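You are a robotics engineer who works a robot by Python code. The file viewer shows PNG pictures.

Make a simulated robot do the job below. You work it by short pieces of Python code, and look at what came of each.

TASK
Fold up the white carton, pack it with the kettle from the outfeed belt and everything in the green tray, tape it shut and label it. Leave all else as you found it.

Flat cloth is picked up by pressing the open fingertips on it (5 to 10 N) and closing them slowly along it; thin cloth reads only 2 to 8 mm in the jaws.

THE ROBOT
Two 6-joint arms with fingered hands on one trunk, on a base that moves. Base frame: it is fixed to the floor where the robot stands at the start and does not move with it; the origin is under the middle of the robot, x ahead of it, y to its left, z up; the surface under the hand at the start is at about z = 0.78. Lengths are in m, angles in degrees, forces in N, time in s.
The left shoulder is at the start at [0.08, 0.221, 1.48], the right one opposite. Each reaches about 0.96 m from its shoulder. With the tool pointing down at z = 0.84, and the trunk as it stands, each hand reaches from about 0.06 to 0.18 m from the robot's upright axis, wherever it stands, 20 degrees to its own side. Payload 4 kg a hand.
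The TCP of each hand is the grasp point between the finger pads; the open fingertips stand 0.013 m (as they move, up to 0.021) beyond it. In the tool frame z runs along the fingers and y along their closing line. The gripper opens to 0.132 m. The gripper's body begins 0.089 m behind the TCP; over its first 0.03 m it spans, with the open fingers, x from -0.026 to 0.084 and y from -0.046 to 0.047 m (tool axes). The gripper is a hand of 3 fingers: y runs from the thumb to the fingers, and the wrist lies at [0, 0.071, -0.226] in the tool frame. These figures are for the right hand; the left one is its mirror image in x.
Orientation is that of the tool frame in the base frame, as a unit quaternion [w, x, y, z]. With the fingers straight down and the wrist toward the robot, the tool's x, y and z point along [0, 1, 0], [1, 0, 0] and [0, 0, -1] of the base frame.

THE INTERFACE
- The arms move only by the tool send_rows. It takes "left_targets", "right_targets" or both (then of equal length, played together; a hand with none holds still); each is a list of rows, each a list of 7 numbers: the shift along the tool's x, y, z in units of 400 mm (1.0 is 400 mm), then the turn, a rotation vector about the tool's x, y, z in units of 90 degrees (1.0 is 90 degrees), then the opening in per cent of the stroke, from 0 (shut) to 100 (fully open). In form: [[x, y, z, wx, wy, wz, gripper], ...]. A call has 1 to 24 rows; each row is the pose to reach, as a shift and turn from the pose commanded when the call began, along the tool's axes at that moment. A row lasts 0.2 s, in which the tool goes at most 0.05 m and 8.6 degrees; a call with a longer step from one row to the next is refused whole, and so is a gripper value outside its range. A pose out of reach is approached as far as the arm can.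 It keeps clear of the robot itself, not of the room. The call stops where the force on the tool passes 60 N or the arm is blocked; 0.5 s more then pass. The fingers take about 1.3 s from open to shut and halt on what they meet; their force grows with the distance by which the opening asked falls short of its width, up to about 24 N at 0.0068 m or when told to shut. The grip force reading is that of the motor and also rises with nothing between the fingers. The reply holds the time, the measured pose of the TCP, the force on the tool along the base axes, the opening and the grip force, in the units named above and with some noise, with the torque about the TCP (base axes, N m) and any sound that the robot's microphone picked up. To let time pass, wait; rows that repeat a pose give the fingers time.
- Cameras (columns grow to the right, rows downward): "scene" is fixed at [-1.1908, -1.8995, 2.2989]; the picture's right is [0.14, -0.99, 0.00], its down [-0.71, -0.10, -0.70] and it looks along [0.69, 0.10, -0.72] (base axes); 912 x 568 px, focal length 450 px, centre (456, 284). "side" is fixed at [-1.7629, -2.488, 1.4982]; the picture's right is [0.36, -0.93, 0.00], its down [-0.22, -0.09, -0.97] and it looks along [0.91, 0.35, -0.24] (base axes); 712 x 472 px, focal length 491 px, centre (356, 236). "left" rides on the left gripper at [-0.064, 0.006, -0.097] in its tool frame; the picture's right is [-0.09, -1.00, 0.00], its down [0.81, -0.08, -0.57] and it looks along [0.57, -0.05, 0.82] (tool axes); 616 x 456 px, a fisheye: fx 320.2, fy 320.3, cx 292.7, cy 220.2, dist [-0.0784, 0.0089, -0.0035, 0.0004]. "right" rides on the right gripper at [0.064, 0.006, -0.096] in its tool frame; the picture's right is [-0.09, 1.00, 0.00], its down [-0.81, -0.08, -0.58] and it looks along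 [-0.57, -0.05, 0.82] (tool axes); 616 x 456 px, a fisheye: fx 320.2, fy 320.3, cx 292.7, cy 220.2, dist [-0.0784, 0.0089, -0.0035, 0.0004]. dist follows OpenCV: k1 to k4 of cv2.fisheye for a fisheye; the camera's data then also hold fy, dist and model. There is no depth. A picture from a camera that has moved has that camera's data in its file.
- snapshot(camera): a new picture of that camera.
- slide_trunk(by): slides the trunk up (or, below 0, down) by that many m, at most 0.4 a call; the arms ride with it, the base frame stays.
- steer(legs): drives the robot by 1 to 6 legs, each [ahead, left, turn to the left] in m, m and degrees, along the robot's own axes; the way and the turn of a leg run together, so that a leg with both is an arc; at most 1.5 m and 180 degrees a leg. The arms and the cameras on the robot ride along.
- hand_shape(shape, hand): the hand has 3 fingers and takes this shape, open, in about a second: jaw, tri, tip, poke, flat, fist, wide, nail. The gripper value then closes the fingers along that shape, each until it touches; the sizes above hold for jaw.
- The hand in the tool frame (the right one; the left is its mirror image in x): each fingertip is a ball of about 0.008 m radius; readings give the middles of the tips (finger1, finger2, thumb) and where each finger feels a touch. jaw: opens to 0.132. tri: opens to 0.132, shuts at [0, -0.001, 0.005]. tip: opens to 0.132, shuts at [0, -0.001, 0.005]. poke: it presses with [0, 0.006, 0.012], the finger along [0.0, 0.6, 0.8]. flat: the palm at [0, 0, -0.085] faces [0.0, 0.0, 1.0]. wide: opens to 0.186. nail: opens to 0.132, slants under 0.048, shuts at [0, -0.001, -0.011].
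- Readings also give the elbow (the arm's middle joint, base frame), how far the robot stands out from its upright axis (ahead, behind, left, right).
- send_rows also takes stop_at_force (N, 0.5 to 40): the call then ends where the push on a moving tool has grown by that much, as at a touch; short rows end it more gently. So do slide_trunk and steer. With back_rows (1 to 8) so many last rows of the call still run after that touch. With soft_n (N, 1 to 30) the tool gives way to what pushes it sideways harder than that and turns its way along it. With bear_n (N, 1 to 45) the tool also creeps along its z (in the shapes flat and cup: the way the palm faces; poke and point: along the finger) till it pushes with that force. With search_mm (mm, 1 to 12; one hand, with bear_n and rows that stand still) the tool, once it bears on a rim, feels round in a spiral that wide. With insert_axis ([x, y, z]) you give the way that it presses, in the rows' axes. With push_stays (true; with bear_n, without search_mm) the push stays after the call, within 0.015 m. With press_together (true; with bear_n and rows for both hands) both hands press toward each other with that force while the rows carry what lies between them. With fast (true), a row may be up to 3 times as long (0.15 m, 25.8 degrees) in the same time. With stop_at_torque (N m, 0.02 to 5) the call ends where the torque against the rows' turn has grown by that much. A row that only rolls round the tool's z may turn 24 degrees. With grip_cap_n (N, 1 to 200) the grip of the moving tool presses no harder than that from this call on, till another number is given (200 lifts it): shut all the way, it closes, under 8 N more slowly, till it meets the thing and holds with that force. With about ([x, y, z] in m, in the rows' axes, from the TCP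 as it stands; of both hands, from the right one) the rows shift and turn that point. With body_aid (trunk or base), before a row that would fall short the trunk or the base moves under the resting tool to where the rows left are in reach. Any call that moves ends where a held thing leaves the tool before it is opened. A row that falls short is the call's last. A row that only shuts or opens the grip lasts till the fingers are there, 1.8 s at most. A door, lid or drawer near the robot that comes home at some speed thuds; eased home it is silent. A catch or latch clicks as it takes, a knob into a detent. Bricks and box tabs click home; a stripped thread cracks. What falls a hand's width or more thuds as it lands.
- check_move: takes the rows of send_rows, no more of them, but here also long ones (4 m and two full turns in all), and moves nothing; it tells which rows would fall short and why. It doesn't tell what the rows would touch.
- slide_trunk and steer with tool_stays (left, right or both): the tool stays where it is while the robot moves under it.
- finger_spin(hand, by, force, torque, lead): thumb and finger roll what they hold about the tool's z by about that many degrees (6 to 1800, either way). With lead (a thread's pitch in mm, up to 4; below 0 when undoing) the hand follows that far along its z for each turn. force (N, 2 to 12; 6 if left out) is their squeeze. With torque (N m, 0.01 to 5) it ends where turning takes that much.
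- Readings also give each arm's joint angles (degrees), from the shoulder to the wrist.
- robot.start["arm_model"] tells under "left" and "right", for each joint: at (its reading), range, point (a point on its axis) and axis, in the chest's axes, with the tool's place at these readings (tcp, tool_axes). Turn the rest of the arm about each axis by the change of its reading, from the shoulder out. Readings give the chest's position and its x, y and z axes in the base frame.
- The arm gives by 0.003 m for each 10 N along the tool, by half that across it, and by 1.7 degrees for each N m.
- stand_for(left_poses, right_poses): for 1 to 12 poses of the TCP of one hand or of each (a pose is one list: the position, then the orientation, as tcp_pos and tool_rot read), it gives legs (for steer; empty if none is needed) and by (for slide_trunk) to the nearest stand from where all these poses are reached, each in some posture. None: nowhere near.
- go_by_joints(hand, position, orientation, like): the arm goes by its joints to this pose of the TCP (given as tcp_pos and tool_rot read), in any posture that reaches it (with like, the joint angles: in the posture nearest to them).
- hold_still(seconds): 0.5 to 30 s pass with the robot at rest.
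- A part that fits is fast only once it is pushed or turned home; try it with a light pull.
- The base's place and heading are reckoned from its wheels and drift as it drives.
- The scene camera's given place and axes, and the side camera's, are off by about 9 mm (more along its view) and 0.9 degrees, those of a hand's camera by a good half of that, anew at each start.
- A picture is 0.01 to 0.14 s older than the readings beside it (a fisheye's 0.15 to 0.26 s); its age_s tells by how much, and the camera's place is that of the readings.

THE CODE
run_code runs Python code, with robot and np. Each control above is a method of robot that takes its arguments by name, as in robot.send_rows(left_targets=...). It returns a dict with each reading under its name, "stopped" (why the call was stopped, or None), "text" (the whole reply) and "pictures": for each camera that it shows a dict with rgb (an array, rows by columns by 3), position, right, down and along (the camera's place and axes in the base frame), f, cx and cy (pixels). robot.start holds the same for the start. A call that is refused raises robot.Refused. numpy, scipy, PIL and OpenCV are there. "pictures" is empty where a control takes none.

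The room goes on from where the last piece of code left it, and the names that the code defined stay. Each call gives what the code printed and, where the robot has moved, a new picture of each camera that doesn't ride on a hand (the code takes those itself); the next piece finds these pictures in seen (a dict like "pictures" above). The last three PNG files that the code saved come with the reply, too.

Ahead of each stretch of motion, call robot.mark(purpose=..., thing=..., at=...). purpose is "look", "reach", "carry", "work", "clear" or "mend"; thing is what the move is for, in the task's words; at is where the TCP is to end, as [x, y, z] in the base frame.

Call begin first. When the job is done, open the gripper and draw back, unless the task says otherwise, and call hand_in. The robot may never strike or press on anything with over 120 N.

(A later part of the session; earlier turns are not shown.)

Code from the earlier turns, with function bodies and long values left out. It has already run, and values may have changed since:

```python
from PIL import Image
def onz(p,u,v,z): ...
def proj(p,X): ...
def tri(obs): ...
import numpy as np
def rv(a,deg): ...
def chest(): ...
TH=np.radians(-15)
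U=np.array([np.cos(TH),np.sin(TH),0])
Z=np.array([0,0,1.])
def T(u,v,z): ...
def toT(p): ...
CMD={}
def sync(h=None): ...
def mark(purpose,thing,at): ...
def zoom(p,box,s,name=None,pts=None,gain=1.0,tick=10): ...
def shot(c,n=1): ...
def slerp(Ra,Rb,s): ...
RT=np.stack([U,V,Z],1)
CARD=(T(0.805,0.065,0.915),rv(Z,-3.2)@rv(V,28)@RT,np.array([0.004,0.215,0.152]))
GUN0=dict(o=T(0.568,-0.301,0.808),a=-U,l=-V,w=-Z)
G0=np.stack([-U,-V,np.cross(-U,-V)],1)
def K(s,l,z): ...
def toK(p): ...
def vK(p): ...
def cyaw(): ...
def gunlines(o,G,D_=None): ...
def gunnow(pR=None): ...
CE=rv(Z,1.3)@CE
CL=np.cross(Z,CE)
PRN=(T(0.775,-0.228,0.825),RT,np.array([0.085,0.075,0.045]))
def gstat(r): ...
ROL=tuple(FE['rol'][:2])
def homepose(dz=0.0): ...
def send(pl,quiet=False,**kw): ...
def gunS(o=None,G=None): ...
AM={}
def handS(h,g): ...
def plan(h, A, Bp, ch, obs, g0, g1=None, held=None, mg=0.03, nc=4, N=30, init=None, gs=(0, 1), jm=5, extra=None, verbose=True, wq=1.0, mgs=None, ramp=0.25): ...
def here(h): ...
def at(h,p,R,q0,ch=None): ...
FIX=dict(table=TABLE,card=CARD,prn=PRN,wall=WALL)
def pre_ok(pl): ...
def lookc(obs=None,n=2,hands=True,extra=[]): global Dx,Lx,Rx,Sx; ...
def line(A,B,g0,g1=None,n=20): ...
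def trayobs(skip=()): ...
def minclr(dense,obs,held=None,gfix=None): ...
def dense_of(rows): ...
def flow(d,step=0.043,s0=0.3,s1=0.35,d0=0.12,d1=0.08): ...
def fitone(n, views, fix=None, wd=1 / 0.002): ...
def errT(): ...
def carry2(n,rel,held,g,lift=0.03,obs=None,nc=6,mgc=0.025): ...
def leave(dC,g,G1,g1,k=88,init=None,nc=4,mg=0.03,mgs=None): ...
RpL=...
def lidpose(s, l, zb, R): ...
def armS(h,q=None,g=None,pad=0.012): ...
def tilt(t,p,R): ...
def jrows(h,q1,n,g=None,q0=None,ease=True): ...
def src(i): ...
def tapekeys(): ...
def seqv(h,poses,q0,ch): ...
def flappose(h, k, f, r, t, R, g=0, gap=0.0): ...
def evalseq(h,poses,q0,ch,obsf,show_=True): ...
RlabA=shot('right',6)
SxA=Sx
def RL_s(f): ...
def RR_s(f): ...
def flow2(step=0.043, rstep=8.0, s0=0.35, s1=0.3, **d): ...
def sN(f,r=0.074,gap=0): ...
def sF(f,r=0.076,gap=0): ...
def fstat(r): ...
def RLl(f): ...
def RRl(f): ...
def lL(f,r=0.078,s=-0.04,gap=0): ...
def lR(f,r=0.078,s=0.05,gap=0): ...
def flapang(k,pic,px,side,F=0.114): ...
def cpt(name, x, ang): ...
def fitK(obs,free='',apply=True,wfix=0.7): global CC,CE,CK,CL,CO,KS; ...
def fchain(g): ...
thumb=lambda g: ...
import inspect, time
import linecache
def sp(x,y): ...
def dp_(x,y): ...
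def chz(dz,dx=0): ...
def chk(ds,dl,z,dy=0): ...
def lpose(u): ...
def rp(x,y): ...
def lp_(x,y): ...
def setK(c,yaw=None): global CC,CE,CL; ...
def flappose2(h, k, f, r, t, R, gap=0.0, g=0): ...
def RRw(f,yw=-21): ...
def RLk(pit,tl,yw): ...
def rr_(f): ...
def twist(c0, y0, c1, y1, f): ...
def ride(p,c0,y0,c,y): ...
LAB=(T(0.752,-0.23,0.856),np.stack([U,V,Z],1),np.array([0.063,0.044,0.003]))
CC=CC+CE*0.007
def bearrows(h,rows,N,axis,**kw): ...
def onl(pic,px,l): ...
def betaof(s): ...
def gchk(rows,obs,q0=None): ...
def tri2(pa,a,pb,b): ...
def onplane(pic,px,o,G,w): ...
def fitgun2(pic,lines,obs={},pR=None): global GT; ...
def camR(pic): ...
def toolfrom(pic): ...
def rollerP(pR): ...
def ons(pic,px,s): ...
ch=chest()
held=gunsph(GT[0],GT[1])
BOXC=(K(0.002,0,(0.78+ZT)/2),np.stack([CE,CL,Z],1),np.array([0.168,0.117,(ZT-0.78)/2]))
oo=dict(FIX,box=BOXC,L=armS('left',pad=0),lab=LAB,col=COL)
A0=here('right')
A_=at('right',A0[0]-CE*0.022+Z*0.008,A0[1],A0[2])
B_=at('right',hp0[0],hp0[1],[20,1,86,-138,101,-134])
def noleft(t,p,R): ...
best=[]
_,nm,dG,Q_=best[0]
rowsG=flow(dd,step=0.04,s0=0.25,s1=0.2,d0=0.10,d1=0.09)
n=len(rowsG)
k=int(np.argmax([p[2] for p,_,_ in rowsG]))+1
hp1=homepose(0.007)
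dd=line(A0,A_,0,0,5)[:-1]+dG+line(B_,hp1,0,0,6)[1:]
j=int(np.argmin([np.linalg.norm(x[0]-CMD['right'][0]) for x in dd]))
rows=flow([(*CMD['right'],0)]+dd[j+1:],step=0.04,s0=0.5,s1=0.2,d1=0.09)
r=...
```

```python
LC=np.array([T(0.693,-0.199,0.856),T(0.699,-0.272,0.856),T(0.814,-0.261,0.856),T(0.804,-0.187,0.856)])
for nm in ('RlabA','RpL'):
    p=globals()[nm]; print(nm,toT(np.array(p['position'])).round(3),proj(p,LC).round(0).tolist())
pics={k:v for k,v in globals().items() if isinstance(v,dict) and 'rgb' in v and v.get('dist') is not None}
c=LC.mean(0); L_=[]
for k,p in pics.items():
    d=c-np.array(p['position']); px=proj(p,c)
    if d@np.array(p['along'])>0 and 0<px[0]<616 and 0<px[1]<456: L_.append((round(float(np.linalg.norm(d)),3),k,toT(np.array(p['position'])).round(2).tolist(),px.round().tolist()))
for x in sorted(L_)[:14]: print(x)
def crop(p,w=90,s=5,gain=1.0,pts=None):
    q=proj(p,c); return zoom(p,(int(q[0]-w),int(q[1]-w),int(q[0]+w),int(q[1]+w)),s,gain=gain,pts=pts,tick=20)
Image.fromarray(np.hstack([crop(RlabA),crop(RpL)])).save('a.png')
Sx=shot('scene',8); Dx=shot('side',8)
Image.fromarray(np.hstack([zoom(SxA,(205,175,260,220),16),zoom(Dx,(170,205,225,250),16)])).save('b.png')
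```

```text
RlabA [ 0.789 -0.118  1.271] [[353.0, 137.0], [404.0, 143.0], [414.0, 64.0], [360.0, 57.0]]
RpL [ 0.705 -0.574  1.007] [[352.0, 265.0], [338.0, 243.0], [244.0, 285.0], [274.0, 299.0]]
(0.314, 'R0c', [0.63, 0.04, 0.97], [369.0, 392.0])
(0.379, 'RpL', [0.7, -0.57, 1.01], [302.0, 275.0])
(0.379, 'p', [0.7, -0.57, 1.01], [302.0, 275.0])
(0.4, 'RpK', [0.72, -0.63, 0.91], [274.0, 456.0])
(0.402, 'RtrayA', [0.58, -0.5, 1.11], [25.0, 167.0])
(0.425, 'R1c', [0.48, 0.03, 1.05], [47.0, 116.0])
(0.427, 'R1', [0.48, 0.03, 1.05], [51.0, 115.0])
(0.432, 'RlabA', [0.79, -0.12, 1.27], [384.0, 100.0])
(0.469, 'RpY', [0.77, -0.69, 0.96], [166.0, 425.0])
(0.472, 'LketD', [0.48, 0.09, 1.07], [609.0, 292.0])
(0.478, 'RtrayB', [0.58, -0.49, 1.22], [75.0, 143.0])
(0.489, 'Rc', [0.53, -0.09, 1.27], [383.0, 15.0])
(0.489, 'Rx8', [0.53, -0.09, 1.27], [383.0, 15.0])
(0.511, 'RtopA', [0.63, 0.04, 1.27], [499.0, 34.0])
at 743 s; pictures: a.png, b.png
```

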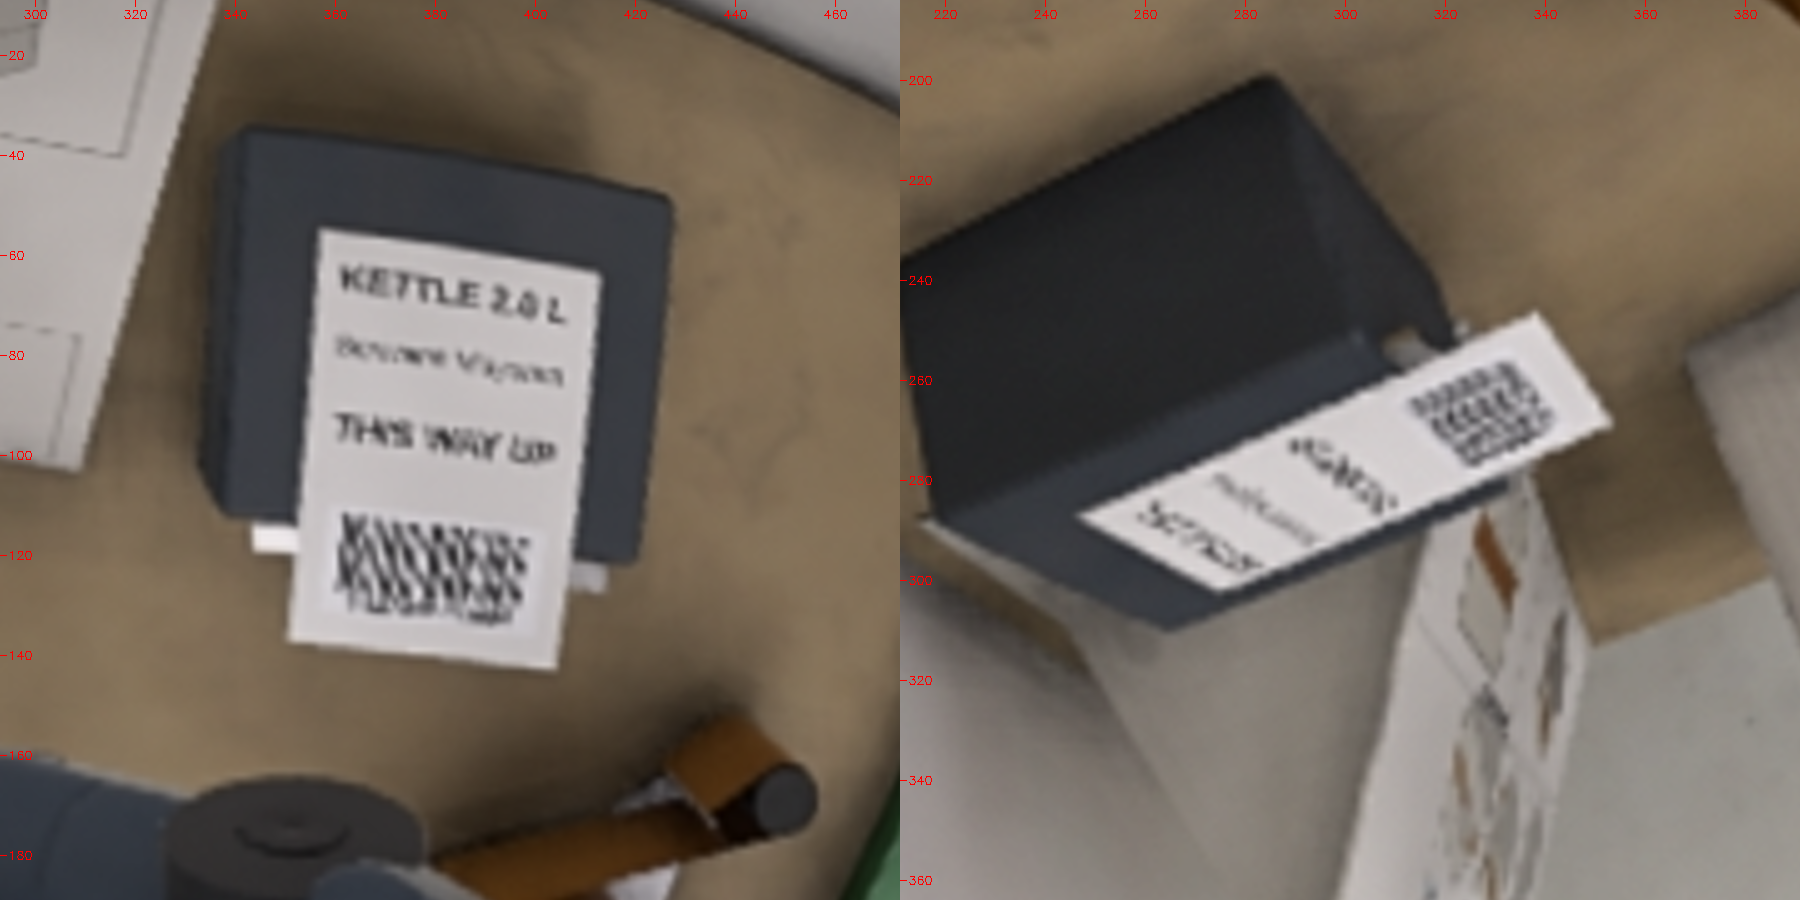

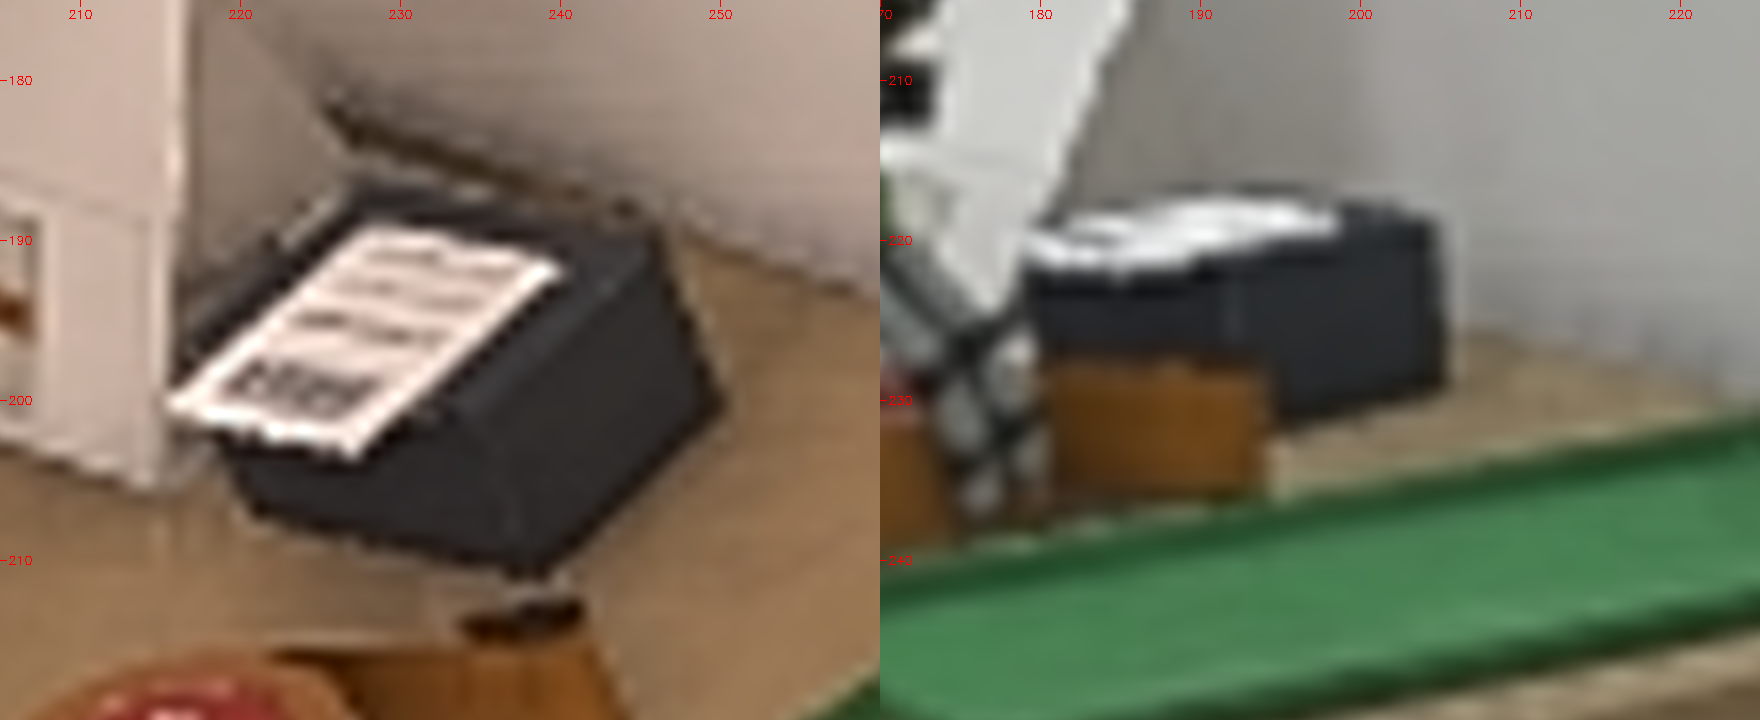

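```python
def zA(x,y): return (proj(RlabA,c)[0].astype(int)-90+x/5,proj(RlabA,c)[1].astype(int)-90+y/5)
q=proj(RlabA,c); x0,y0=int(q[0]-90),int(q[1]-90); q=proj(RpL,c); x1,y1=int(q[0]-90),int(q[1]-90)
fa=lambda x,y:(x0+x/5,y0+y/5); fb=lambda x,y:(x1+(x-900)/5,y1+y/5)
for nm,a,b in (('nearL',(288,641),(1613,424)),('nearR',(556,669),(1536,311)),('farR',(602,271),(1078,516)),('farL',(320,229),(1220,592))):
    X,e=tri([(RlabA,*fa(*a)),(RpL,*fb(*b))]); print(nm,toT(X).round(4),np.round(e,4),'top only',toT(onz(RlabA,*fa(*a),0.856)).round(4))
for nm,a,z in (('barL front',(252,552),0.852),('barR front',(606,592),0.852),('prn front L',(230,519),0.854),('prn front R',(637,565),0.854)): print(nm,toT(onz(RlabA,*fa(*a),z)).round(4))
def Rlab(yaw,pitch,base=None):
    d=rv(Z,yaw)@(U if base is None else base); a=np.radians(pitch); z=d*np.cos(a)-Z*np.sin(a); y=d*np.sin(a)+Z*np.cos(a); return np.stack([np.cross(y,z),y,z],1)
ch=chest(); gS_=gunS(gunnow()[0],gunnow()[1])
for q0 in ([0,20,70,-178,20,-10],[0,20,70,-90,30,-90],[0,20,70,0,-20,170],[0,20,70,0,20,-170],[0,20,70,90,-20,90],[0,20,70,0,20,0],[0,20,70,0,-20,0]):
    ps=[(T(0.67,-0.238,0.87),Rlab(6,20),20),(T(0.71,-0.234,0.856),Rlab(6,20),20),(K(0.0,-0.2,1.0),Rlab(10,30),0),(K(-0.045,-0.067,1.03),Rlab(0,38,CE),0),(K(-0.045,-0.067,0.985),Rlab(0,38,CE),0)]
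    print(q0); _=evalseq('right',ps,q0,ch,lambda i:dict(box=BOXC,gun=gS_,prn=PRN,table=FIX['table']))
```

```text
nearL [ 0.6923 -0.1948  0.8601] [0.0001 0.0001] top only [ 0.6915 -0.1956  0.856 ]
nearR [ 0.7006 -0.2711  0.8594] [0. 0.] top only [ 0.6998 -0.2724  0.856 ]
farR [ 0.8138 -0.2589  0.8592] [0.0009 0.0009] top only [ 0.8148 -0.2603  0.856 ]
farL [ 0.8053 -0.1825  0.8594] [0.0002 0.0002] top only [ 0.8056 -0.1831  0.856 ]
barL front [ 0.7133 -0.1819  0.852 ]
barR front [ 0.7246 -0.283   0.852 ]
prn front L [ 0.7216 -0.1741  0.854 ]
prn front R [ 0.735  -0.2895  0.854 ]
[0, 20, 70, -178, 20, -10]
   [ 0.141 -0.27   0.87 ] [  -3.   -5.   86. -185.   51. -171.] e0.000 jm-20 el0.052 {'gun': (0.004, 4), 'prn': (0.012, 14)}
   [ 0.181 -0.277  0.856] [  -2.    2.   76. -184.   48. -171.] e0.000 jm-20 el0.097 {'gun': (0.011, 21), 'prn': (-0.025, 0)}
   [ 0.  -0.2  1. ] [ -16.  -23.  128. -185.   86. -164.] e0.000 jm-21 el0.076 {}
   [-0.045 -0.067  1.03 ] [ -43.  -16.  132. -188.  106. -145.] e0.000 jm-23 el0.091 {}
   [-0.045 -0.067  0.985] [ -43.  -18.  126. -187.   98. -144.] e0.000 jm-23 el0.100 {'box': (-0.001, 4)}
[0, 20, 70, -90, 30, -90]
   [ 0.141 -0.27   0.87 ] [  -3.   -5.   86. -185.   51. -171.] e0.000 jm-20 el0.052 {'gun': (0.004, 4), 'prn': (0.012, 14)}
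   [ 0.181 -0.277  0.856] [  -2.    2.   76. -184.   48. -171.] e0.000 jm-20 el0.097 {'gun': (0.011, 21), 'prn': (-0.025, 0)}
   [ 0.  -0.2  1. ] [ -16.  -23.  128. -185.   86. -164.] e0.000 jm-21 el0.076 {}
   [-0.045 -0.067  1.03 ] [ -43.  -16.  132. -188.  106. -145.] e0.000 jm-23 el0.091 {}
   [-0.045 -0.067  0.985] [ -43.  -18.  126. -187.   98. -144.] e0.000 jm-23 el0.100 {'box': (-0.001, 4)}
[0, 20, 70, 0, -20, 170]
   [ 0.141 -0.27   0.87 ] [ -3.  -5.  86.  -5. -51.   9.] e0.000 jm52 el0.052 {'gun': (0.004, 4), 'prn': (0.012, 14)}
   [ 0.181 -0.277  0.856] [ -2.   2.  76.  -4. -48.   9.] e0.000 jm42 el0.097 {'gun': (0.011, 21), 'prn': (-0.025, 0)}
   [ 0.  -0.2  1. ] [-16. -23. 128.  -5. -86.  16.] e0.000 jm14 el0.076 {}
   [-0.045 -0.067  1.03 ] [ -43.  -16.  132.   -8. -106.   35.] e0.000 jm8 el0.091 {}
   [-0.045 -0.067  0.985] [-43. -18. 126.  -7. -98.  36.] e0.000 jm16 el0.100 {'box': (-0.001, 4)}
[0, 20, 70, 0, 20, -170]
   [ 0.141 -0.27   0.87 ] [  -3.   -5.   86.  175.   51. -171.] e0.000 jm-11 el0.052 {'gun': (0.004, 4), 'prn': (0.012, 14)}
   [ 0.181 -0.277  0.856] [  -2.    2.   76.  176.   48. -171.] e0.000 jm-11 el0.097 {'gun': (0.011, 21), 'prn': (-0.025, 0)}
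   [ 0.  -0.2  1. ] [ -16.  -23.  128.  175.   86. -164.] e0.000 jm-10 el0.076 {}
   [-0.045 -0.067  1.03 ] [ -43.  -16.  132.  172.  106. -145.] e0.000 jm-8 el0.091 {}
   [-0.045 -0.067  0.985] [ -43.  -18.  126.  173.   98. -144.] e0.000 jm-8 el0.100 {'box': (-0.001, 4)}
[0, 20, 70, 90, -20, 90]
   [ 0.141 -0.27   0.87 ] [ -3.  -5.  86.  -5. -51.   9.] e0.000 jm52 el0.052 {'gun': (0.004, 4), 'prn': (0.012, 14)}
   [ 0.181 -0.277  0.856] [ -2.   2.  76.  -4. -48.   9.] e0.000 jm42 el0.097 {'gun': (0.011, 21), 'prn': (-0.025, 0)}
   [ 0.  -0.2  1. ] [-16. -23. 128.  -5. -86.  16.] e0.000 jm14 el0.076 {}
   [-0.045 -0.067  1.03 ] [ -43.  -16.  132.   -8. -106.   35.] e0.000 jm8 el0.091 {}
   [-0.045 -0.067  0.985] [-43. -18. 126.  -7. -98.  36.] e0.000 jm16 el0.100 {'box': (-0.001, 4)}
[0, 20, 70, 0, 20, 0]
   [ 0.141 -0.27   0.87 ] [ -3.  -5.  86.  -5. -51.   9.] e0.000 jm52 el0.052 {'gun': (0.004, 4), 'prn': (0.012, 14)}
   [ 0.181 -0.277  0.856] [ -2.   2.  76.  -4. -48.   9.] e0.000 jm42 el0.097 {'gun': (0.011, 21), 'prn': (-0.025, 0)}
   [ 0.  -0.2  1. ] [-16. -23. 128.  -5. -86.  16.] e0.000 jm14 el0.076 {}
   [-0.045 -0.067  1.03 ] [ -43.  -16.  132.   -8. -106.   35.] e0.000 jm8 el0.091 {}
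   [-0.045 -0.067  0.985] [-43. -18. 126.  -7. -98.  36.] e0.000 jm16 el0.100 {'box': (-0.001, 4)}
[0, 20, 70, 0, -20, 0]
   [ 0.141 -0.27   0.87 ] [ -3.  -5.  86.  -5. -51.   9.] e0.000 jm52 el0.052 {'gun': (0.004, 4), 'prn': (0.012, 14)}
   [ 0.181 -0.277  0.856] [ -2.   2.  76.  -4. -48.   9.] e0.000 jm42 el0.097 {'gun': (0.011, 21), 'prn': (-0.025, 0)}
   [ 0.  -0.2  1. ] [-16. -23. 128.  -5. -86.  16.] e0.000 jm14 el0.076 {}
   [-0.045 -0.067  1.03 ] [ -43.  -16.  132.   -8. -106.   35.] e0.000 jm8 el0.091 {}
   [-0.045 -0.067  0.985] [-43. -18. 126.  -7. -98.  36.] e0.000 jm16 el0.100 {'box': (-0.001, 4)}
at 743 s; pictures: none, as the robot has not moved
```

```python
import inspect
ks=[k for k in linecache.cache.keys() if not k.endswith('.py')]
print(ks[-8:])
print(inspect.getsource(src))
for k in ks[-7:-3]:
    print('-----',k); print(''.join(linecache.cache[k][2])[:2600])
print({k:(len(v)) for k,v in FIX.items()})
print('PRN',toT(PRN[0]),PRN[2]); print('LAB',toT(LAB[0]),LAB[2])
for k,v in FIX.items():
    if len(v)==3: print(k,toT(v[0]).round(3),v[2])
print(AM['right']['lo'],AM['right']['hi'])
```

```text
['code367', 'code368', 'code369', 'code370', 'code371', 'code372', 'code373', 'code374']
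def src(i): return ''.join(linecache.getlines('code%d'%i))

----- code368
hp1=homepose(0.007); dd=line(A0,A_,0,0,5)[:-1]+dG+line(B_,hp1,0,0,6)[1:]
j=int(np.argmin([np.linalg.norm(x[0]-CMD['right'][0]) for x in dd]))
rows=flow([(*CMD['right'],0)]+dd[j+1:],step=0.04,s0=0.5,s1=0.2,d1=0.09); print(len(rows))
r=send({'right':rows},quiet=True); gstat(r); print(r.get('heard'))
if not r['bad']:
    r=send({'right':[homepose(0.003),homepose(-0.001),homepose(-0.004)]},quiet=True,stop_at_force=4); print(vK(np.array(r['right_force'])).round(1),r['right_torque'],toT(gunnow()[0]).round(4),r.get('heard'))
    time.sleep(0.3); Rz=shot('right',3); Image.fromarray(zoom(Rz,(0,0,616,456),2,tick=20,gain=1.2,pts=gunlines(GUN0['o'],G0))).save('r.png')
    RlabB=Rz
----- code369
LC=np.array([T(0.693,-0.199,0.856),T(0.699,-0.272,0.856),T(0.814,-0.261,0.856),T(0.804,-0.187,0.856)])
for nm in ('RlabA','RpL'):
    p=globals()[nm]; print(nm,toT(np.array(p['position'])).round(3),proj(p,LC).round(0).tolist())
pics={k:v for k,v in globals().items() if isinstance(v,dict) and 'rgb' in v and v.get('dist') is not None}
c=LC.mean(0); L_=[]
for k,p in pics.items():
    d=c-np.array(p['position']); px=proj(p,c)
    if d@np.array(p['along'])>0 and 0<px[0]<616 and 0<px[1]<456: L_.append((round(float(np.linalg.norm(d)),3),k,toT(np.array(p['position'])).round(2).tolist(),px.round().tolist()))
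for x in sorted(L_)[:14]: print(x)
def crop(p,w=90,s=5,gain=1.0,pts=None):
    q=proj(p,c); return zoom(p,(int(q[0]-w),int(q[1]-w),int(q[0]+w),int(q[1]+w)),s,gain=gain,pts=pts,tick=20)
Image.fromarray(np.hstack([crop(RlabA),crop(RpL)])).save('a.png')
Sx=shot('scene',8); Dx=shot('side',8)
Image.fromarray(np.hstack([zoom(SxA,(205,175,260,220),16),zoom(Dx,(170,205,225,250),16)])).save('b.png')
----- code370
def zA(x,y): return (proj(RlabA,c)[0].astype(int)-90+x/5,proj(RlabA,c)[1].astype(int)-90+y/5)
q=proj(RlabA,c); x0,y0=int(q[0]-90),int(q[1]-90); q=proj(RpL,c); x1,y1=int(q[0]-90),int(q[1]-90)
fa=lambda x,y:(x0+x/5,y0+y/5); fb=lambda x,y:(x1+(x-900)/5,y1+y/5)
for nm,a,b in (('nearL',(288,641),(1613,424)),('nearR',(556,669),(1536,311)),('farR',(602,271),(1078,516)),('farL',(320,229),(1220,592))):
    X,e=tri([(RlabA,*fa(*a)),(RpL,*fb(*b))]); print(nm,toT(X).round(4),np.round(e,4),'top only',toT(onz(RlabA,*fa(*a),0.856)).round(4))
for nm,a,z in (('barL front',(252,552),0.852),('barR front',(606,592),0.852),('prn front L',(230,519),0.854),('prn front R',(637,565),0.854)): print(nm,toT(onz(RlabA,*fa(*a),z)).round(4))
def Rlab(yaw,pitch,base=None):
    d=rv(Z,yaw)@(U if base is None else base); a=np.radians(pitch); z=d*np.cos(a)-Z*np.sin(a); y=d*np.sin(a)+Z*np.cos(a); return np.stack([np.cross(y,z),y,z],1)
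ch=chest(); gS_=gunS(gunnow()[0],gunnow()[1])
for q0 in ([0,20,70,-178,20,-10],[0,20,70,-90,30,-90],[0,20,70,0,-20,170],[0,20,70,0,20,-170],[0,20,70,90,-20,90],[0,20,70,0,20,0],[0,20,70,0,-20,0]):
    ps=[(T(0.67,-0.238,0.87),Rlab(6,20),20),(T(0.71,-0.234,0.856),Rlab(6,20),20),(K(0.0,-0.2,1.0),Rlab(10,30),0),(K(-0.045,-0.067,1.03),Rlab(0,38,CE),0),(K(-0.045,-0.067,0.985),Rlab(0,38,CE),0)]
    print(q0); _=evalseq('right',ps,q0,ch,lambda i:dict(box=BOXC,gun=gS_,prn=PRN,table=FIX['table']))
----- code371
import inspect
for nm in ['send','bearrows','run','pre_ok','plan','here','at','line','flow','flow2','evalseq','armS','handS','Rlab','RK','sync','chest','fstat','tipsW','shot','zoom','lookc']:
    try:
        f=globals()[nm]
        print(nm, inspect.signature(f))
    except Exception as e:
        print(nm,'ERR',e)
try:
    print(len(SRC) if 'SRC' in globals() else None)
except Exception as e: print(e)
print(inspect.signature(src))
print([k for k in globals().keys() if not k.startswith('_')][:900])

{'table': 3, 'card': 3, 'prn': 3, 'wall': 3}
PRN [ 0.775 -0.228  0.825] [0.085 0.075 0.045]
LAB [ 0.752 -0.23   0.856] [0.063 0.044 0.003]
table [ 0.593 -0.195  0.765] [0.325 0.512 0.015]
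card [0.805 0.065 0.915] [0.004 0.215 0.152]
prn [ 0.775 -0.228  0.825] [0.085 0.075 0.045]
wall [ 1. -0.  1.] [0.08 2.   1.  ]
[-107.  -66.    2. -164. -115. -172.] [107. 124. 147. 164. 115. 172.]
at 743 s; pictures: none, as the robot has not moved
```

```python
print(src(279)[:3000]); print('======'); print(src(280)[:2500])
sync('right')
lookc()
Sx=shot('scene',4); Image.fromarray(np.hstack([zoom(Sx,(60,100,330,300),4),])).save('s.png')
```

```text
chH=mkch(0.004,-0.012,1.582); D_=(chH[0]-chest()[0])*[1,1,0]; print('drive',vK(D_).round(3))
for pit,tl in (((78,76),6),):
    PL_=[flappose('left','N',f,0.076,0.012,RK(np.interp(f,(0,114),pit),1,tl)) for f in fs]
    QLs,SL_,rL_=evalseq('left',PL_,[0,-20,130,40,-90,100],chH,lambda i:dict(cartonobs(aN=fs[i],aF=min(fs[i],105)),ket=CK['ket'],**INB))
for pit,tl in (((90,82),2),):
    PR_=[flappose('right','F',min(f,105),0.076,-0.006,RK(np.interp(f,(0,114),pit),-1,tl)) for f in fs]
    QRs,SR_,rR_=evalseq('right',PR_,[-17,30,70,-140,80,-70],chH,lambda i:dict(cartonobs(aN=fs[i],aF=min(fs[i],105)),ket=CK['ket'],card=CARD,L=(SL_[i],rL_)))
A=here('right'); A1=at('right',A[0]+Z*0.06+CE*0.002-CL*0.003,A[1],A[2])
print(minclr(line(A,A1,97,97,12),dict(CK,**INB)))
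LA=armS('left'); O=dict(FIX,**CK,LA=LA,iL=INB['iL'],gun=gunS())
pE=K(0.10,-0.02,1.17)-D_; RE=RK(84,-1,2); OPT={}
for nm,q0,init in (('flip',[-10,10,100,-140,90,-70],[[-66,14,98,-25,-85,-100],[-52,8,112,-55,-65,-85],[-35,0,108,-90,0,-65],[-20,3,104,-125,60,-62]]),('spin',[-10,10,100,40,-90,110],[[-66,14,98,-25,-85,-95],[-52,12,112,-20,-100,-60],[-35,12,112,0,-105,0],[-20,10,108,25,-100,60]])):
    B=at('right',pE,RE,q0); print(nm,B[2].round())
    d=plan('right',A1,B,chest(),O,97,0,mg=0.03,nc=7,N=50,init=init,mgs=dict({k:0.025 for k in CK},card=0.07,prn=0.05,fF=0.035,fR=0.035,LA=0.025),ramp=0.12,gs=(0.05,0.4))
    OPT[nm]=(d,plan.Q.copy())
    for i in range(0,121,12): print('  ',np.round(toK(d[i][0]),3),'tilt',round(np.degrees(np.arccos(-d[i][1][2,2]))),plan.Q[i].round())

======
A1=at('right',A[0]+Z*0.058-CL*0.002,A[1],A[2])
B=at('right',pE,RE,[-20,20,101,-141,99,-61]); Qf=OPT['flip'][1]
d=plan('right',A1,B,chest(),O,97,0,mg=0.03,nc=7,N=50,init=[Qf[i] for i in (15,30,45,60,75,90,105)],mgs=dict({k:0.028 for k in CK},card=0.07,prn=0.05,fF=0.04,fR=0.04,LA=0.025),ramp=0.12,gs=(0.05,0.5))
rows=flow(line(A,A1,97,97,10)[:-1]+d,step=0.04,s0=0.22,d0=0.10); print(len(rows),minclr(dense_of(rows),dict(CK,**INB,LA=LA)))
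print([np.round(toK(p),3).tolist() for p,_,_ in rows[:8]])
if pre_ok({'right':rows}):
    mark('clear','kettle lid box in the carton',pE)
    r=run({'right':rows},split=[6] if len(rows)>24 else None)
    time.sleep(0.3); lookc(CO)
at 743 s; pictures: a.png, hands.png, s.png
```

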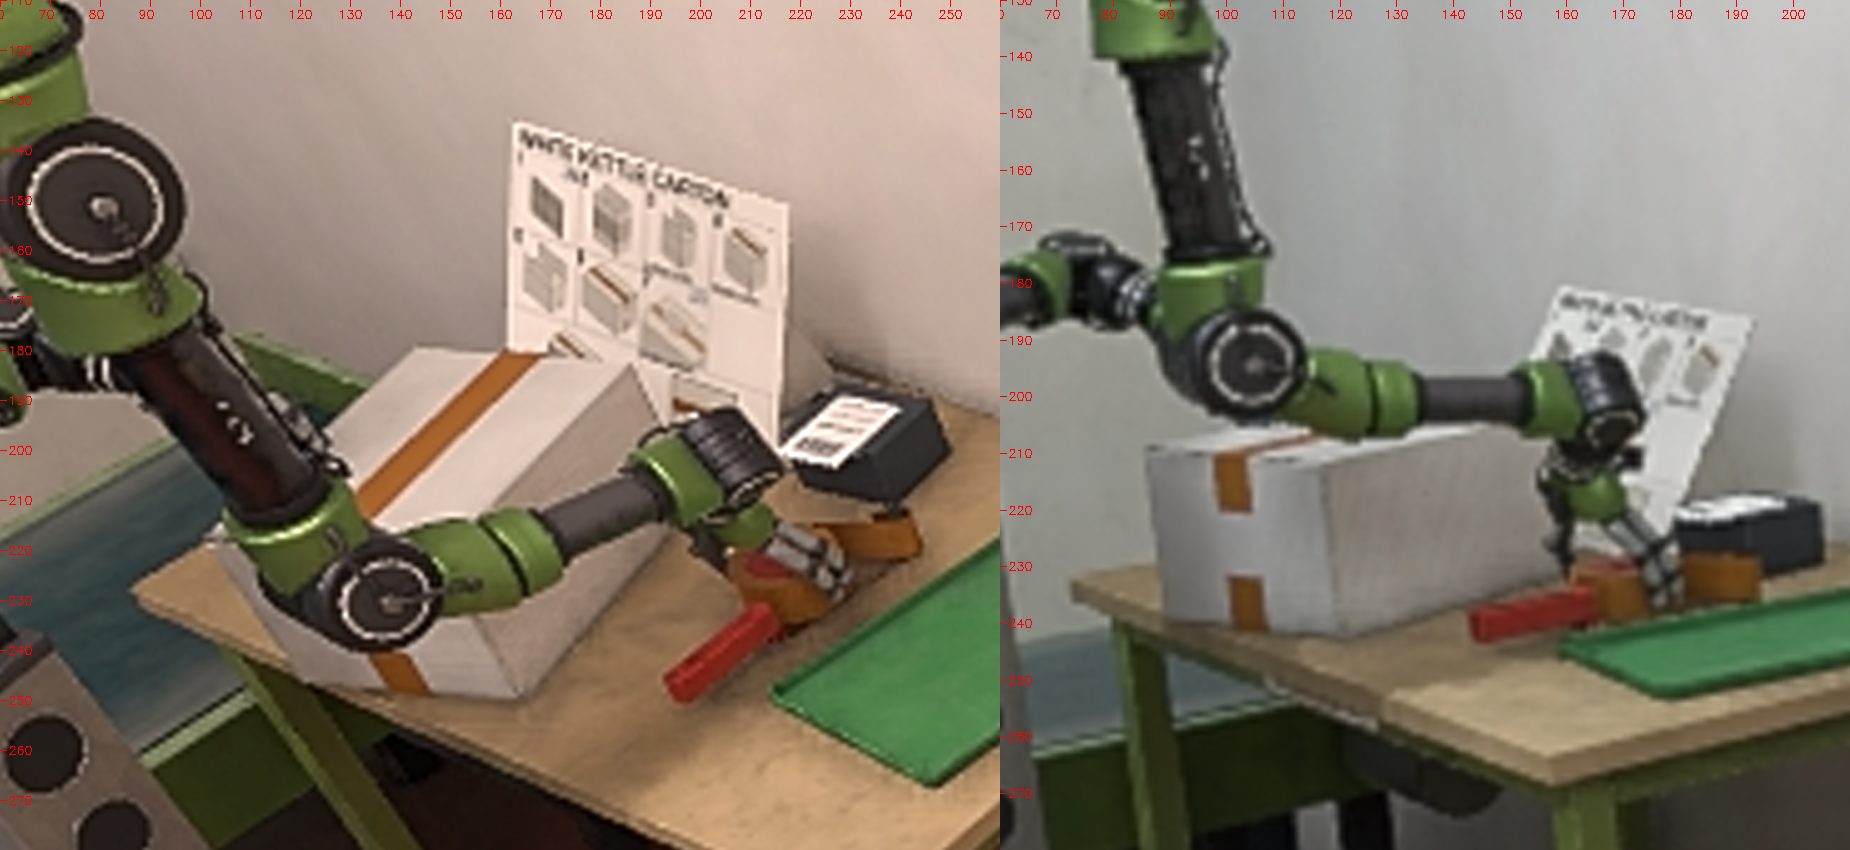

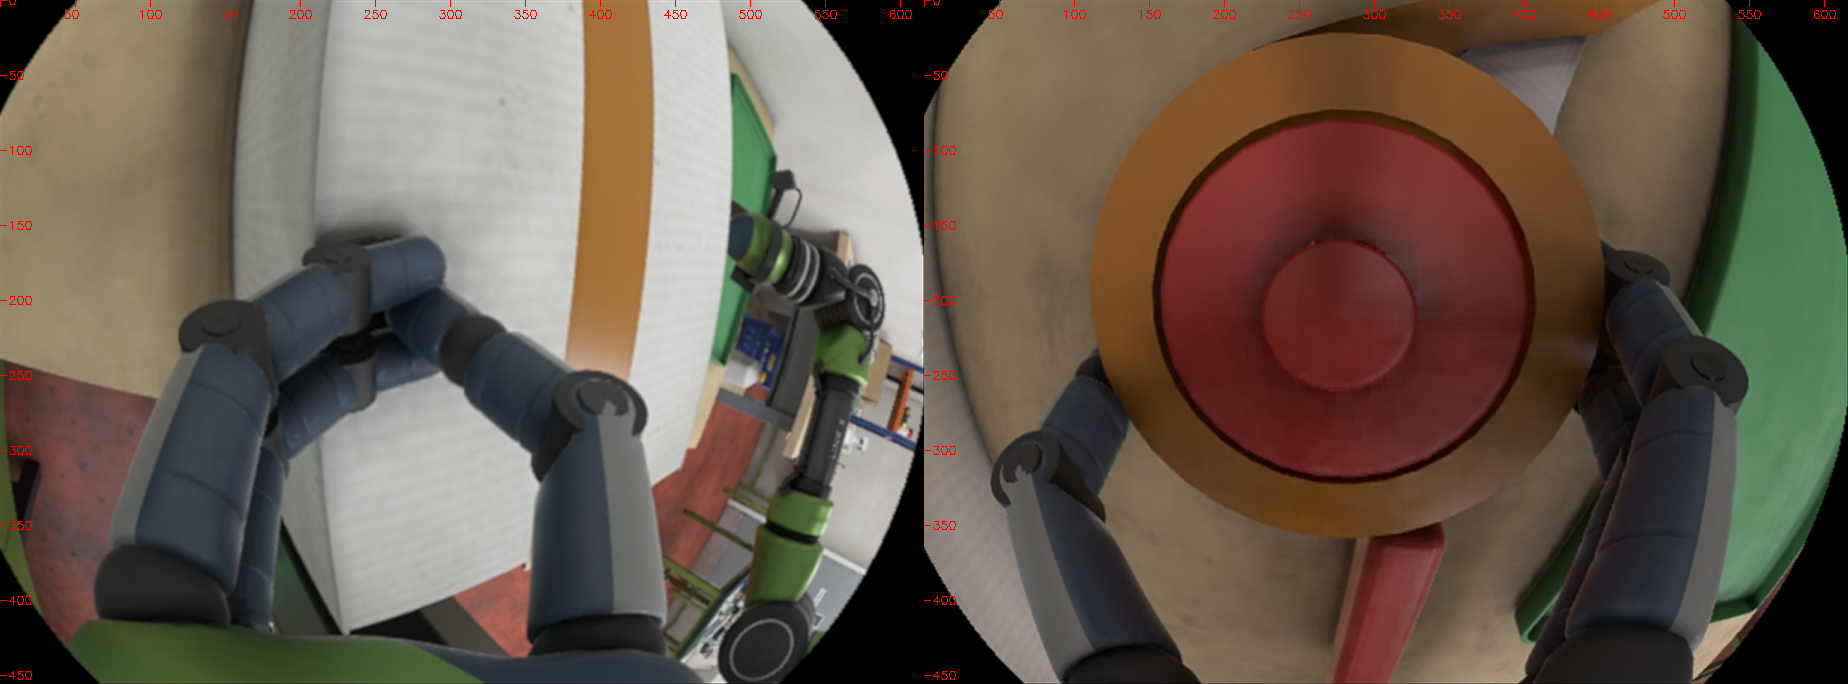

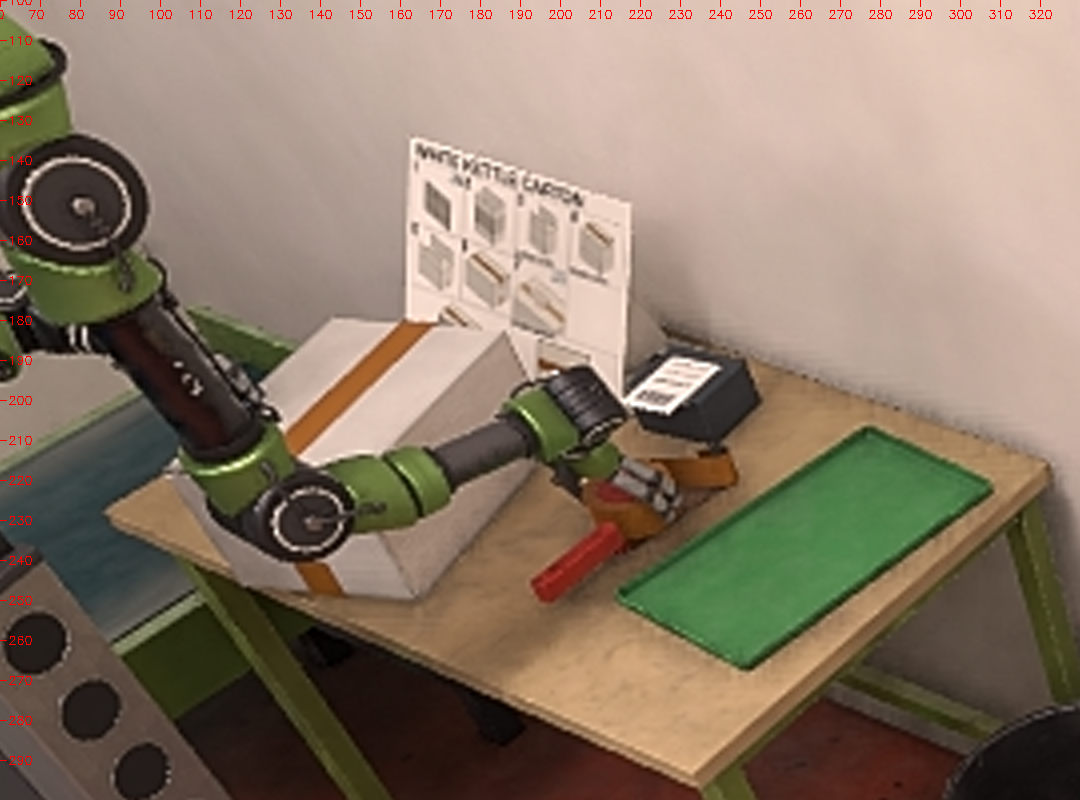

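```python
ch=chest(); gS_=gunS(*gunnow()); print('gun top',gS_[0][:,2].max()+0.012, 'TH',TH,'cyaw',cyaw(),toT(K(0.169,-0.1165,0.96)).round(3))
PRN2=(T(0.785,-0.224,0.815),rv(Z,6)@RT,np.array([0.058,0.062,0.038]))
for yw in (-20,-10,6,20,30,45,60):
  for q0 in ([0,0,80,-160,60,-160],[0,0,80,-5,-50,9]):
    print('yaw',yw,q0)
    ps=[(T(0.708,-0.232,0.859),Rlab(yw,24),20),(K(-0.045,-0.067,0.985),Rlab(yw-6,36,CE),0)]
    _=evalseq('right',ps,q0,ch,lambda i:dict(box=BOXC,gun=gS_,prn=PRN2,table=FIX['table']))
P_,r_=handS('right',0); 
for i in range(len(r_)): print(i,P_[i].round(3),r_[i].round(3),end=' | ')
```

```text
gun top 0.845293309757327 TH -0.2617993877991494 cyaw 15.772916003199994 [ 0.655 -0.082  0.96 ]
yaw -20 [0, 0, 80, -160, 60, -160]
   [ 0.179 -0.275  0.859] [ -13.    8.   71. -200.   61. -130.] e0.000 jm-35 el0.135 {'box': (0.011, 42), 'prn': (0.015, 0)}
   [-0.045 -0.067  0.985] [ -51.  -11.  119. -194.  103. -111.] e0.000 jm-29 el0.071 {'box': (-0.003, 4)}
yaw -20 [0, 0, 80, -5, -50, 9]
   [ 0.179 -0.275  0.859] [-13.   8.  71. -20. -61.  50.] e0.000 jm38 el0.135 {'box': (0.011, 43), 'prn': (0.015, 0)}
   [-0.045 -0.067  0.985] [ -51.  -11.  119.  -14. -103.   69.] e0.000 jm11 el0.071 {'box': (-0.003, 4)}
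yaw -10 [0, 0, 80, -160, 60, -160]
   [ 0.179 -0.275  0.859] [  -9.    5.   75. -195.   58. -145.] e0.000 jm-30 el0.117 {'prn': (0.015, 0)}
   [-0.045 -0.067  0.985] [ -49.  -14.  122. -192.  100. -123.] e0.000 jm-28 el0.088 {'box': (-0.003, 4)}
yaw -10 [0, 0, 80, -5, -50, 9]
   [ 0.179 -0.275  0.859] [ -9.   5.  75. -15. -58.  35.] e0.000 jm41 el0.117 {'prn': (0.015, 0)}
   [-0.045 -0.067  0.985] [ -49.  -14.  122.  -12. -100.   57.] e0.000 jm14 el0.088 {'box': (-0.003, 4)}
yaw 6 [0, 0, 80, -160, 60, -160]
   [ 0.179 -0.275  0.859] [  -2.    3.   78. -184.   55. -172.] e0.000 jm-19 el0.101 {'gun': (0.019, 5), 'prn': (0.016, 0)}
   [-0.045 -0.067  0.985] [ -44.  -19.  126. -189.   96. -143.] e0.000 jm-24 el0.106 {'box': (-0.003, 4)}
yaw 6 [0, 0, 80, -5, -50, 9]
   [ 0.179 -0.275  0.859] [ -2.   3.  78.  -4. -55.   8.] e0.000 jm44 el0.101 {'gun': (0.019, 5), 'prn': (0.016, 0)}
   [-0.045 -0.067  0.985] [-44. -19. 126.  -9. -96.  37.] e0.000 jm17 el0.106 {'box': (-0.003, 4)}
yaw 20 [0, 0, 80, -160, 60, -160]
   [ 0.179 -0.275  0.859] [   4.    3.   77. -173.   56. -196.] e0.000 jm-24 el0.104 {'gun': (0.012, 5), 'prn': (0.015, 0)}
   [-0.045 -0.067  0.985] [ -37.  -22.  128. -184.   92. -163.] e0.000 jm-20 el0.108 {'box': (-0.003, 4)}
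yaw 20 [0, 0, 80, -5, -50, 9]
   [ 0.179 -0.275  0.859] [  4.   3.  77.   7. -56. -16.] e0.000 jm44 el0.104 {'gun': (0.012, 5), 'prn': (0.015, 0)}
   [-0.045 -0.067  0.985] [-37. -22. 127.  -4. -92.  17.] e0.000 jm15 el0.108 {'box': (-0.003, 4)}
yaw 30 [0, 0, 80, -160, 60, -160]
   [ 0.179 -0.275  0.859] [   8.    5.   75. -166.   58. -213.] e0.000 jm-40 el0.115 {'gun': (0.01, 5), 'prn': (0.015, 0)}
   [-0.045 -0.067  0.985] [ -31.  -23.  128. -180.   92. -178.] e0.000 jm-16 el0.101 {'box': (-0.003, 4)}
yaw 30 [0, 0, 80, -5, -50, 9]
   [ 0.179 -0.275  0.859] [  8.   5.  75.  14. -58. -33.] e0.000 jm42 el0.115 {'gun': (0.01, 5), 'prn': (0.015, 0)}
   [-0.045 -0.067  0.985] [-31. -23. 128.  -0. -92.   2.] e0.000 jm15 el0.101 {'box': (-0.003, 4)}
yaw 45 [0, 0, 80, -160, 60, -160]
   [ 0.179 -0.275  0.859] [  13.   10.   69. -159.   63. -235.] e0.000 jm-63 el0.143 {'gun': (0.017, 5), 'prn': (0.015, 0)}
   [-0.045 -0.067  0.985] [ -22.  -21.  127. -175.   93. -201.] e0.000 jm-29 el0.083 {'box': (-0.003, 4)}
yaw 45 [0, 0, 80, -5, -50, 9]
   [ 0.179 -0.275  0.859] [ 13.  10.  69.  21. -63. -55.] e0.000 jm36 el0.143 {'gun': (0.017, 5), 'prn': (0.015, 0)}
   [-0.045 -0.067  0.985] [-22. -21. 127.   5. -93. -21.] e0.000 jm15 el0.083 {'box': (-0.003, 4)}
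yaw 60 [0, 0, 80, -160, 60, -160]
   [ 0.179 -0.275  0.859] [  17.   17.   60. -154.   67. -254.] e0.000 jm-82 el0.184 {'prn': (0.014, 0)}
   [-0.045 -0.067  0.985] [ -15.  -18.  125. -170.   97. -222.] e0.000 jm-50 el0.066 {'box': (-0.003, 4)}
yaw 60 [0, 0, 80, -5, -50, 9]
   [ 0.179 -0.275  0.859] [ 17.  17.  60.  26. -67. -74.] e0.000 jm26 el0.184 {'prn': (0.014, 0)}
   [-0.045 -0.067  0.985] [-15. -18. 125.  10. -97. -42.] e0.000 jm18 el0.066 {'box': (-0.003, 4)}
0 [ 0.    -0.008  0.004] 0.008 | 1 [ 0.    -0.013 -0.004] 0.009 | 2 [ 0.    -0.018 -0.013] 0.009 | 3 [ 0.    -0.029 -0.024] 0.01 | 4 [ 0.    -0.04  -0.035] 0.012 | 5 [ 0.    -0.034 -0.065] 0.012 | 6 [ 0.    -0.028 -0.095] 0.013 | 7 [0.012 0.008 0.004] 0.008 | 8 [ 0.012  0.013 -0.004] 0.009 | 9 [ 0.012  0.018 -0.013] 0.009 | 10 [ 0.012  0.029 -0.024] 0.01 | 11 [ 0.012  0.04  -0.035] 0.012 | 12 [ 0.012  0.034 -0.065] 0.012 | 13 [ 0.012  0.028 -0.095] 0.013 | 14 [-0.012  0.008  0.004] 0.008 | 15 [-0.012  0.013 -0.004] 0.009 | 16 [-0.012  0.018 -0.013] 0.009 | 17 [-0.012  0.029 -0.024] 0.01 | 18 [-0.012  0.04  -0.035] 0.012 | 19 [-0.012  0.034 -0.065] 0.012 | 20 [-0.012  0.028 -0.095] 0.013 | 21 [ 0.    -0.018 -0.115] 0.029 | 22 [ 0.     0.    -0.115] 0.029 | 23 [ 0.     0.018 -0.115] 0.029 | 24 [ 0.066  0.006 -0.103] 0.021 | 25 [ 0.04   0.006 -0.115] 0.012 | 26 [ 0.     0.011 -0.153] 0.038 | 27 [ 0.     0.032 -0.179] 0.041 | 28 [ 0.     0.053 -0.205] 0.045 | 29 [ 0.     0.071 -0.226] 0.048 |
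at 743 s; pictures: none, as the robot has not moved
```

```python
A=here('right'); A1=at('right',A[0]+Z*0.06,A[1],A[2])
LA=armS('left')
LABO=(T(0.753,-0.227,0.858),rv(Z,6)@RT,np.array([0.06,0.042,0.003]))
O=dict(table=FIX['table'],card=CARD,wall=FIX['wall'],prn=PRN2,lab=LABO,box=BOXC,gun=gS_,LA=LA)
PIT=22
pk_=T(0.708,-0.232,0.861); Rk_=Rlab(6,PIT); pre_=pk_-Rk_[:,2]*0.05+Z*0.008
B=at('right',pre_,Rlab(6,PIT+2),[-3,-5,86,-5,-51,9]); print(toT(pre_).round(3),B[2].round(),A1[2].round())
_=evalseq('right',[(pre_,Rlab(6,PIT+2),20),((pre_+pk_)/2,Rk_,20),(pk_,Rk_,20),(pk_,Rk_,0)],B[2],ch,lambda i:O)
OPT={}
for nm,init in (('a',[[12,-8,100,-125,60,-105],[5,-12,108,-90,15,-70],[0,-12,105,-45,-20,-25]]),('b',[[12,-8,100,-138,50,-125],[5,-12,108,-100,0,-80],[0,-12,105,-30,-20,-15]]),('c',[[10,-8,100,-100,70,-90],[0,-12,108,-50,30,-40],[-3,-12,105,-10,-20,0]])):
    d=plan('right',A1,B,ch,O,103,20,mg=0.04,nc=6,N=50,init=init,mgs=dict(card=0.07,prn=0.05,lab=0.05,gun=0.035,box=0.035,LA=0.04),ramp=0.15,gs=(0.05,0.6))
    OPT[nm]=(d,plan.Q.copy())
    for i in range(0,121,12): print('  ',np.round(toT(d[i][0]),3),'tilt',round(np.degrees(np.arccos(-d[i][1][2,2]))),plan.Q[i].round())
```

```text
[ 0.662 -0.237  0.888] [ -3.  -5.  92.  -4. -61.   9.] [  19.   -3.   96. -138.   93. -118.]
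   [ 0.133 -0.267  0.888] [ -3.  -5.  92.  -4. -61.   9.] e0.000 jm51 el0.048 {'gun': (0.011, 4)}
   [ 0.156 -0.271  0.874] [ -3.  -2.  85.  -4. -55.   9.] e0.000 jm51 el0.070 {'lab': (0.004, 0), 'gun': (0.016, 4)}
   [ 0.179 -0.275  0.861] [ -2.   2.  78.  -4. -52.   9.] e0.000 jm44 el0.097 {'prn': (0.015, 0), 'lab': (0.007, 0), 'gun': (0.018, 5)}
   [ 0.179 -0.275  0.861] [ -2.   2.  78.  -4. -52.   9.] e0.000 jm44 el0.097 {'prn': (0.01, 0), 'lab': (-0.005, 0)}
 plan right rows 34 len 0.18 jm [84. 49. 42. 26. 22. 54.] elb 0.025 {'gun': 0.029} cost 0.12
   [ 0.57  -0.305  0.871] tilt 19 [  19.   -3.   96. -138.   93. -118.]
   [ 0.581 -0.293  0.902] tilt 23 [  21.   -5.  100. -127.   85. -105.]
   [ 0.589 -0.279  0.918] tilt 29 [  22.   -7.  101. -116.   72.  -93.]
   [ 0.594 -0.266  0.925] tilt 36 [  23.  -10.  100. -106.   58.  -82.]
   [ 0.598 -0.255  0.928] tilt 46 [ 21. -13.  98. -95.  43. -71.]
   [ 0.603 -0.247  0.932] tilt 57 [ 18. -16.  96. -82.  25. -60.]
   [ 0.609 -0.244  0.933] tilt 67 [ 12. -17.  95. -68.   7. -49.]
   [ 0.618 -0.242  0.932] tilt 75 [  6. -17.  95. -53. -12. -36.]
   [ 0.631 -0.239  0.927] tilt 79 [ -0. -16.  96. -37. -30. -22.]
   [ 0.646 -0.235  0.917] tilt 76 [ -4. -12.  96. -21. -47.  -7.]
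   [ 0.662 -0.237  0.888] tilt 66 [ -3.  -5.  92.  -4. -61.   9.]
 plan right rows 36 len 0.19 jm [88. 49. 42. 26. 22. 54.] elb 0.036 {'gun': 0.028} cost 0.14
   [ 0.57  -0.305  0.871] tilt 19 [  19.   -3.   96. -138.   93. -118.]
   [ 0.6   -0.299  0.887] tilt 30 [  17.   -6.   99. -134.   77. -116.]
   [ 0.621 -0.29   0.9  ] tilt 38 [  15.  -10.  100. -129.   59. -113.]
   [ 0.628 -0.277  0.914] tilt 41 [  11.  -12.  101. -120.   41. -103.]
   [ 0.627 -0.265  0.924] tilt 42 [   9.  -15.  101. -107.   23.  -89.]
   [ 0.624 -0.257  0.931] tilt 47 [  7. -16. 100. -90.   6. -73.]
   [ 0.623 -0.249  0.937] tilt 59 [  5. -17.  99. -72.  -8. -55.]
   [ 0.625 -0.243  0.938] tilt 73 [  2. -17.  98. -51. -21. -36.]
   [ 0.634 -0.241  0.932] tilt 80 [ -1. -15.  97. -33. -33. -19.]
   [ 0.647 -0.237  0.918] tilt 77 [ -3. -12.  96. -18. -47.  -4.]
   [ 0.662 -0.237  0.888] tilt 66 [ -3.  -5.  92.  -4. -61.   9.]
 plan right rows 33 len 0.22 jm [78. 49. 46. 26. 22. 54.] elb 0.027 {'lab': 0.048, 'gun': 0.027} cost 0.12
   [ 0.57  -0.305  0.871] tilt 19 [  19.   -3.   96. -138.   93. -118.]
   [ 0.577 -0.29   0.91 ] tilt 21 [  23.   -1.   97. -122.   90.  -96.]
   [ 0.582 -0.269  0.933] tilt 35 [  27.   -2.   94. -107.   80.  -77.]
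   [ 0.585 -0.252  0.944] tilt 52 [ 29.  -5.  90. -94.  67. -62.]
   [ 0.59  -0.239  0.95 ] tilt 68 [ 27.  -9.  88. -81.  51. -50.]
   [ 0.599 -0.23   0.955] tilt 80 [ 21. -13.  88. -68.  31. -40.]
   [ 0.607 -0.228  0.953] tilt 87 [ 12. -16.  90. -54.  11. -31.]
   [ 0.619 -0.23   0.945] tilt 89 [  5. -17.  92. -40.  -9. -21.]
   [ 0.633 -0.231  0.934] tilt 86 [ -1. -15.  94. -28. -27. -11.]
   [ 0.648 -0.233  0.918] tilt 78 [ -4. -12.  95. -16. -45.  -1.]
   [ 0.662 -0.237  0.888] tilt 66 [ -3.  -5.  92.  -4. -61.   9.]
at 743 s; pictures: none, as the robot has not moved
```

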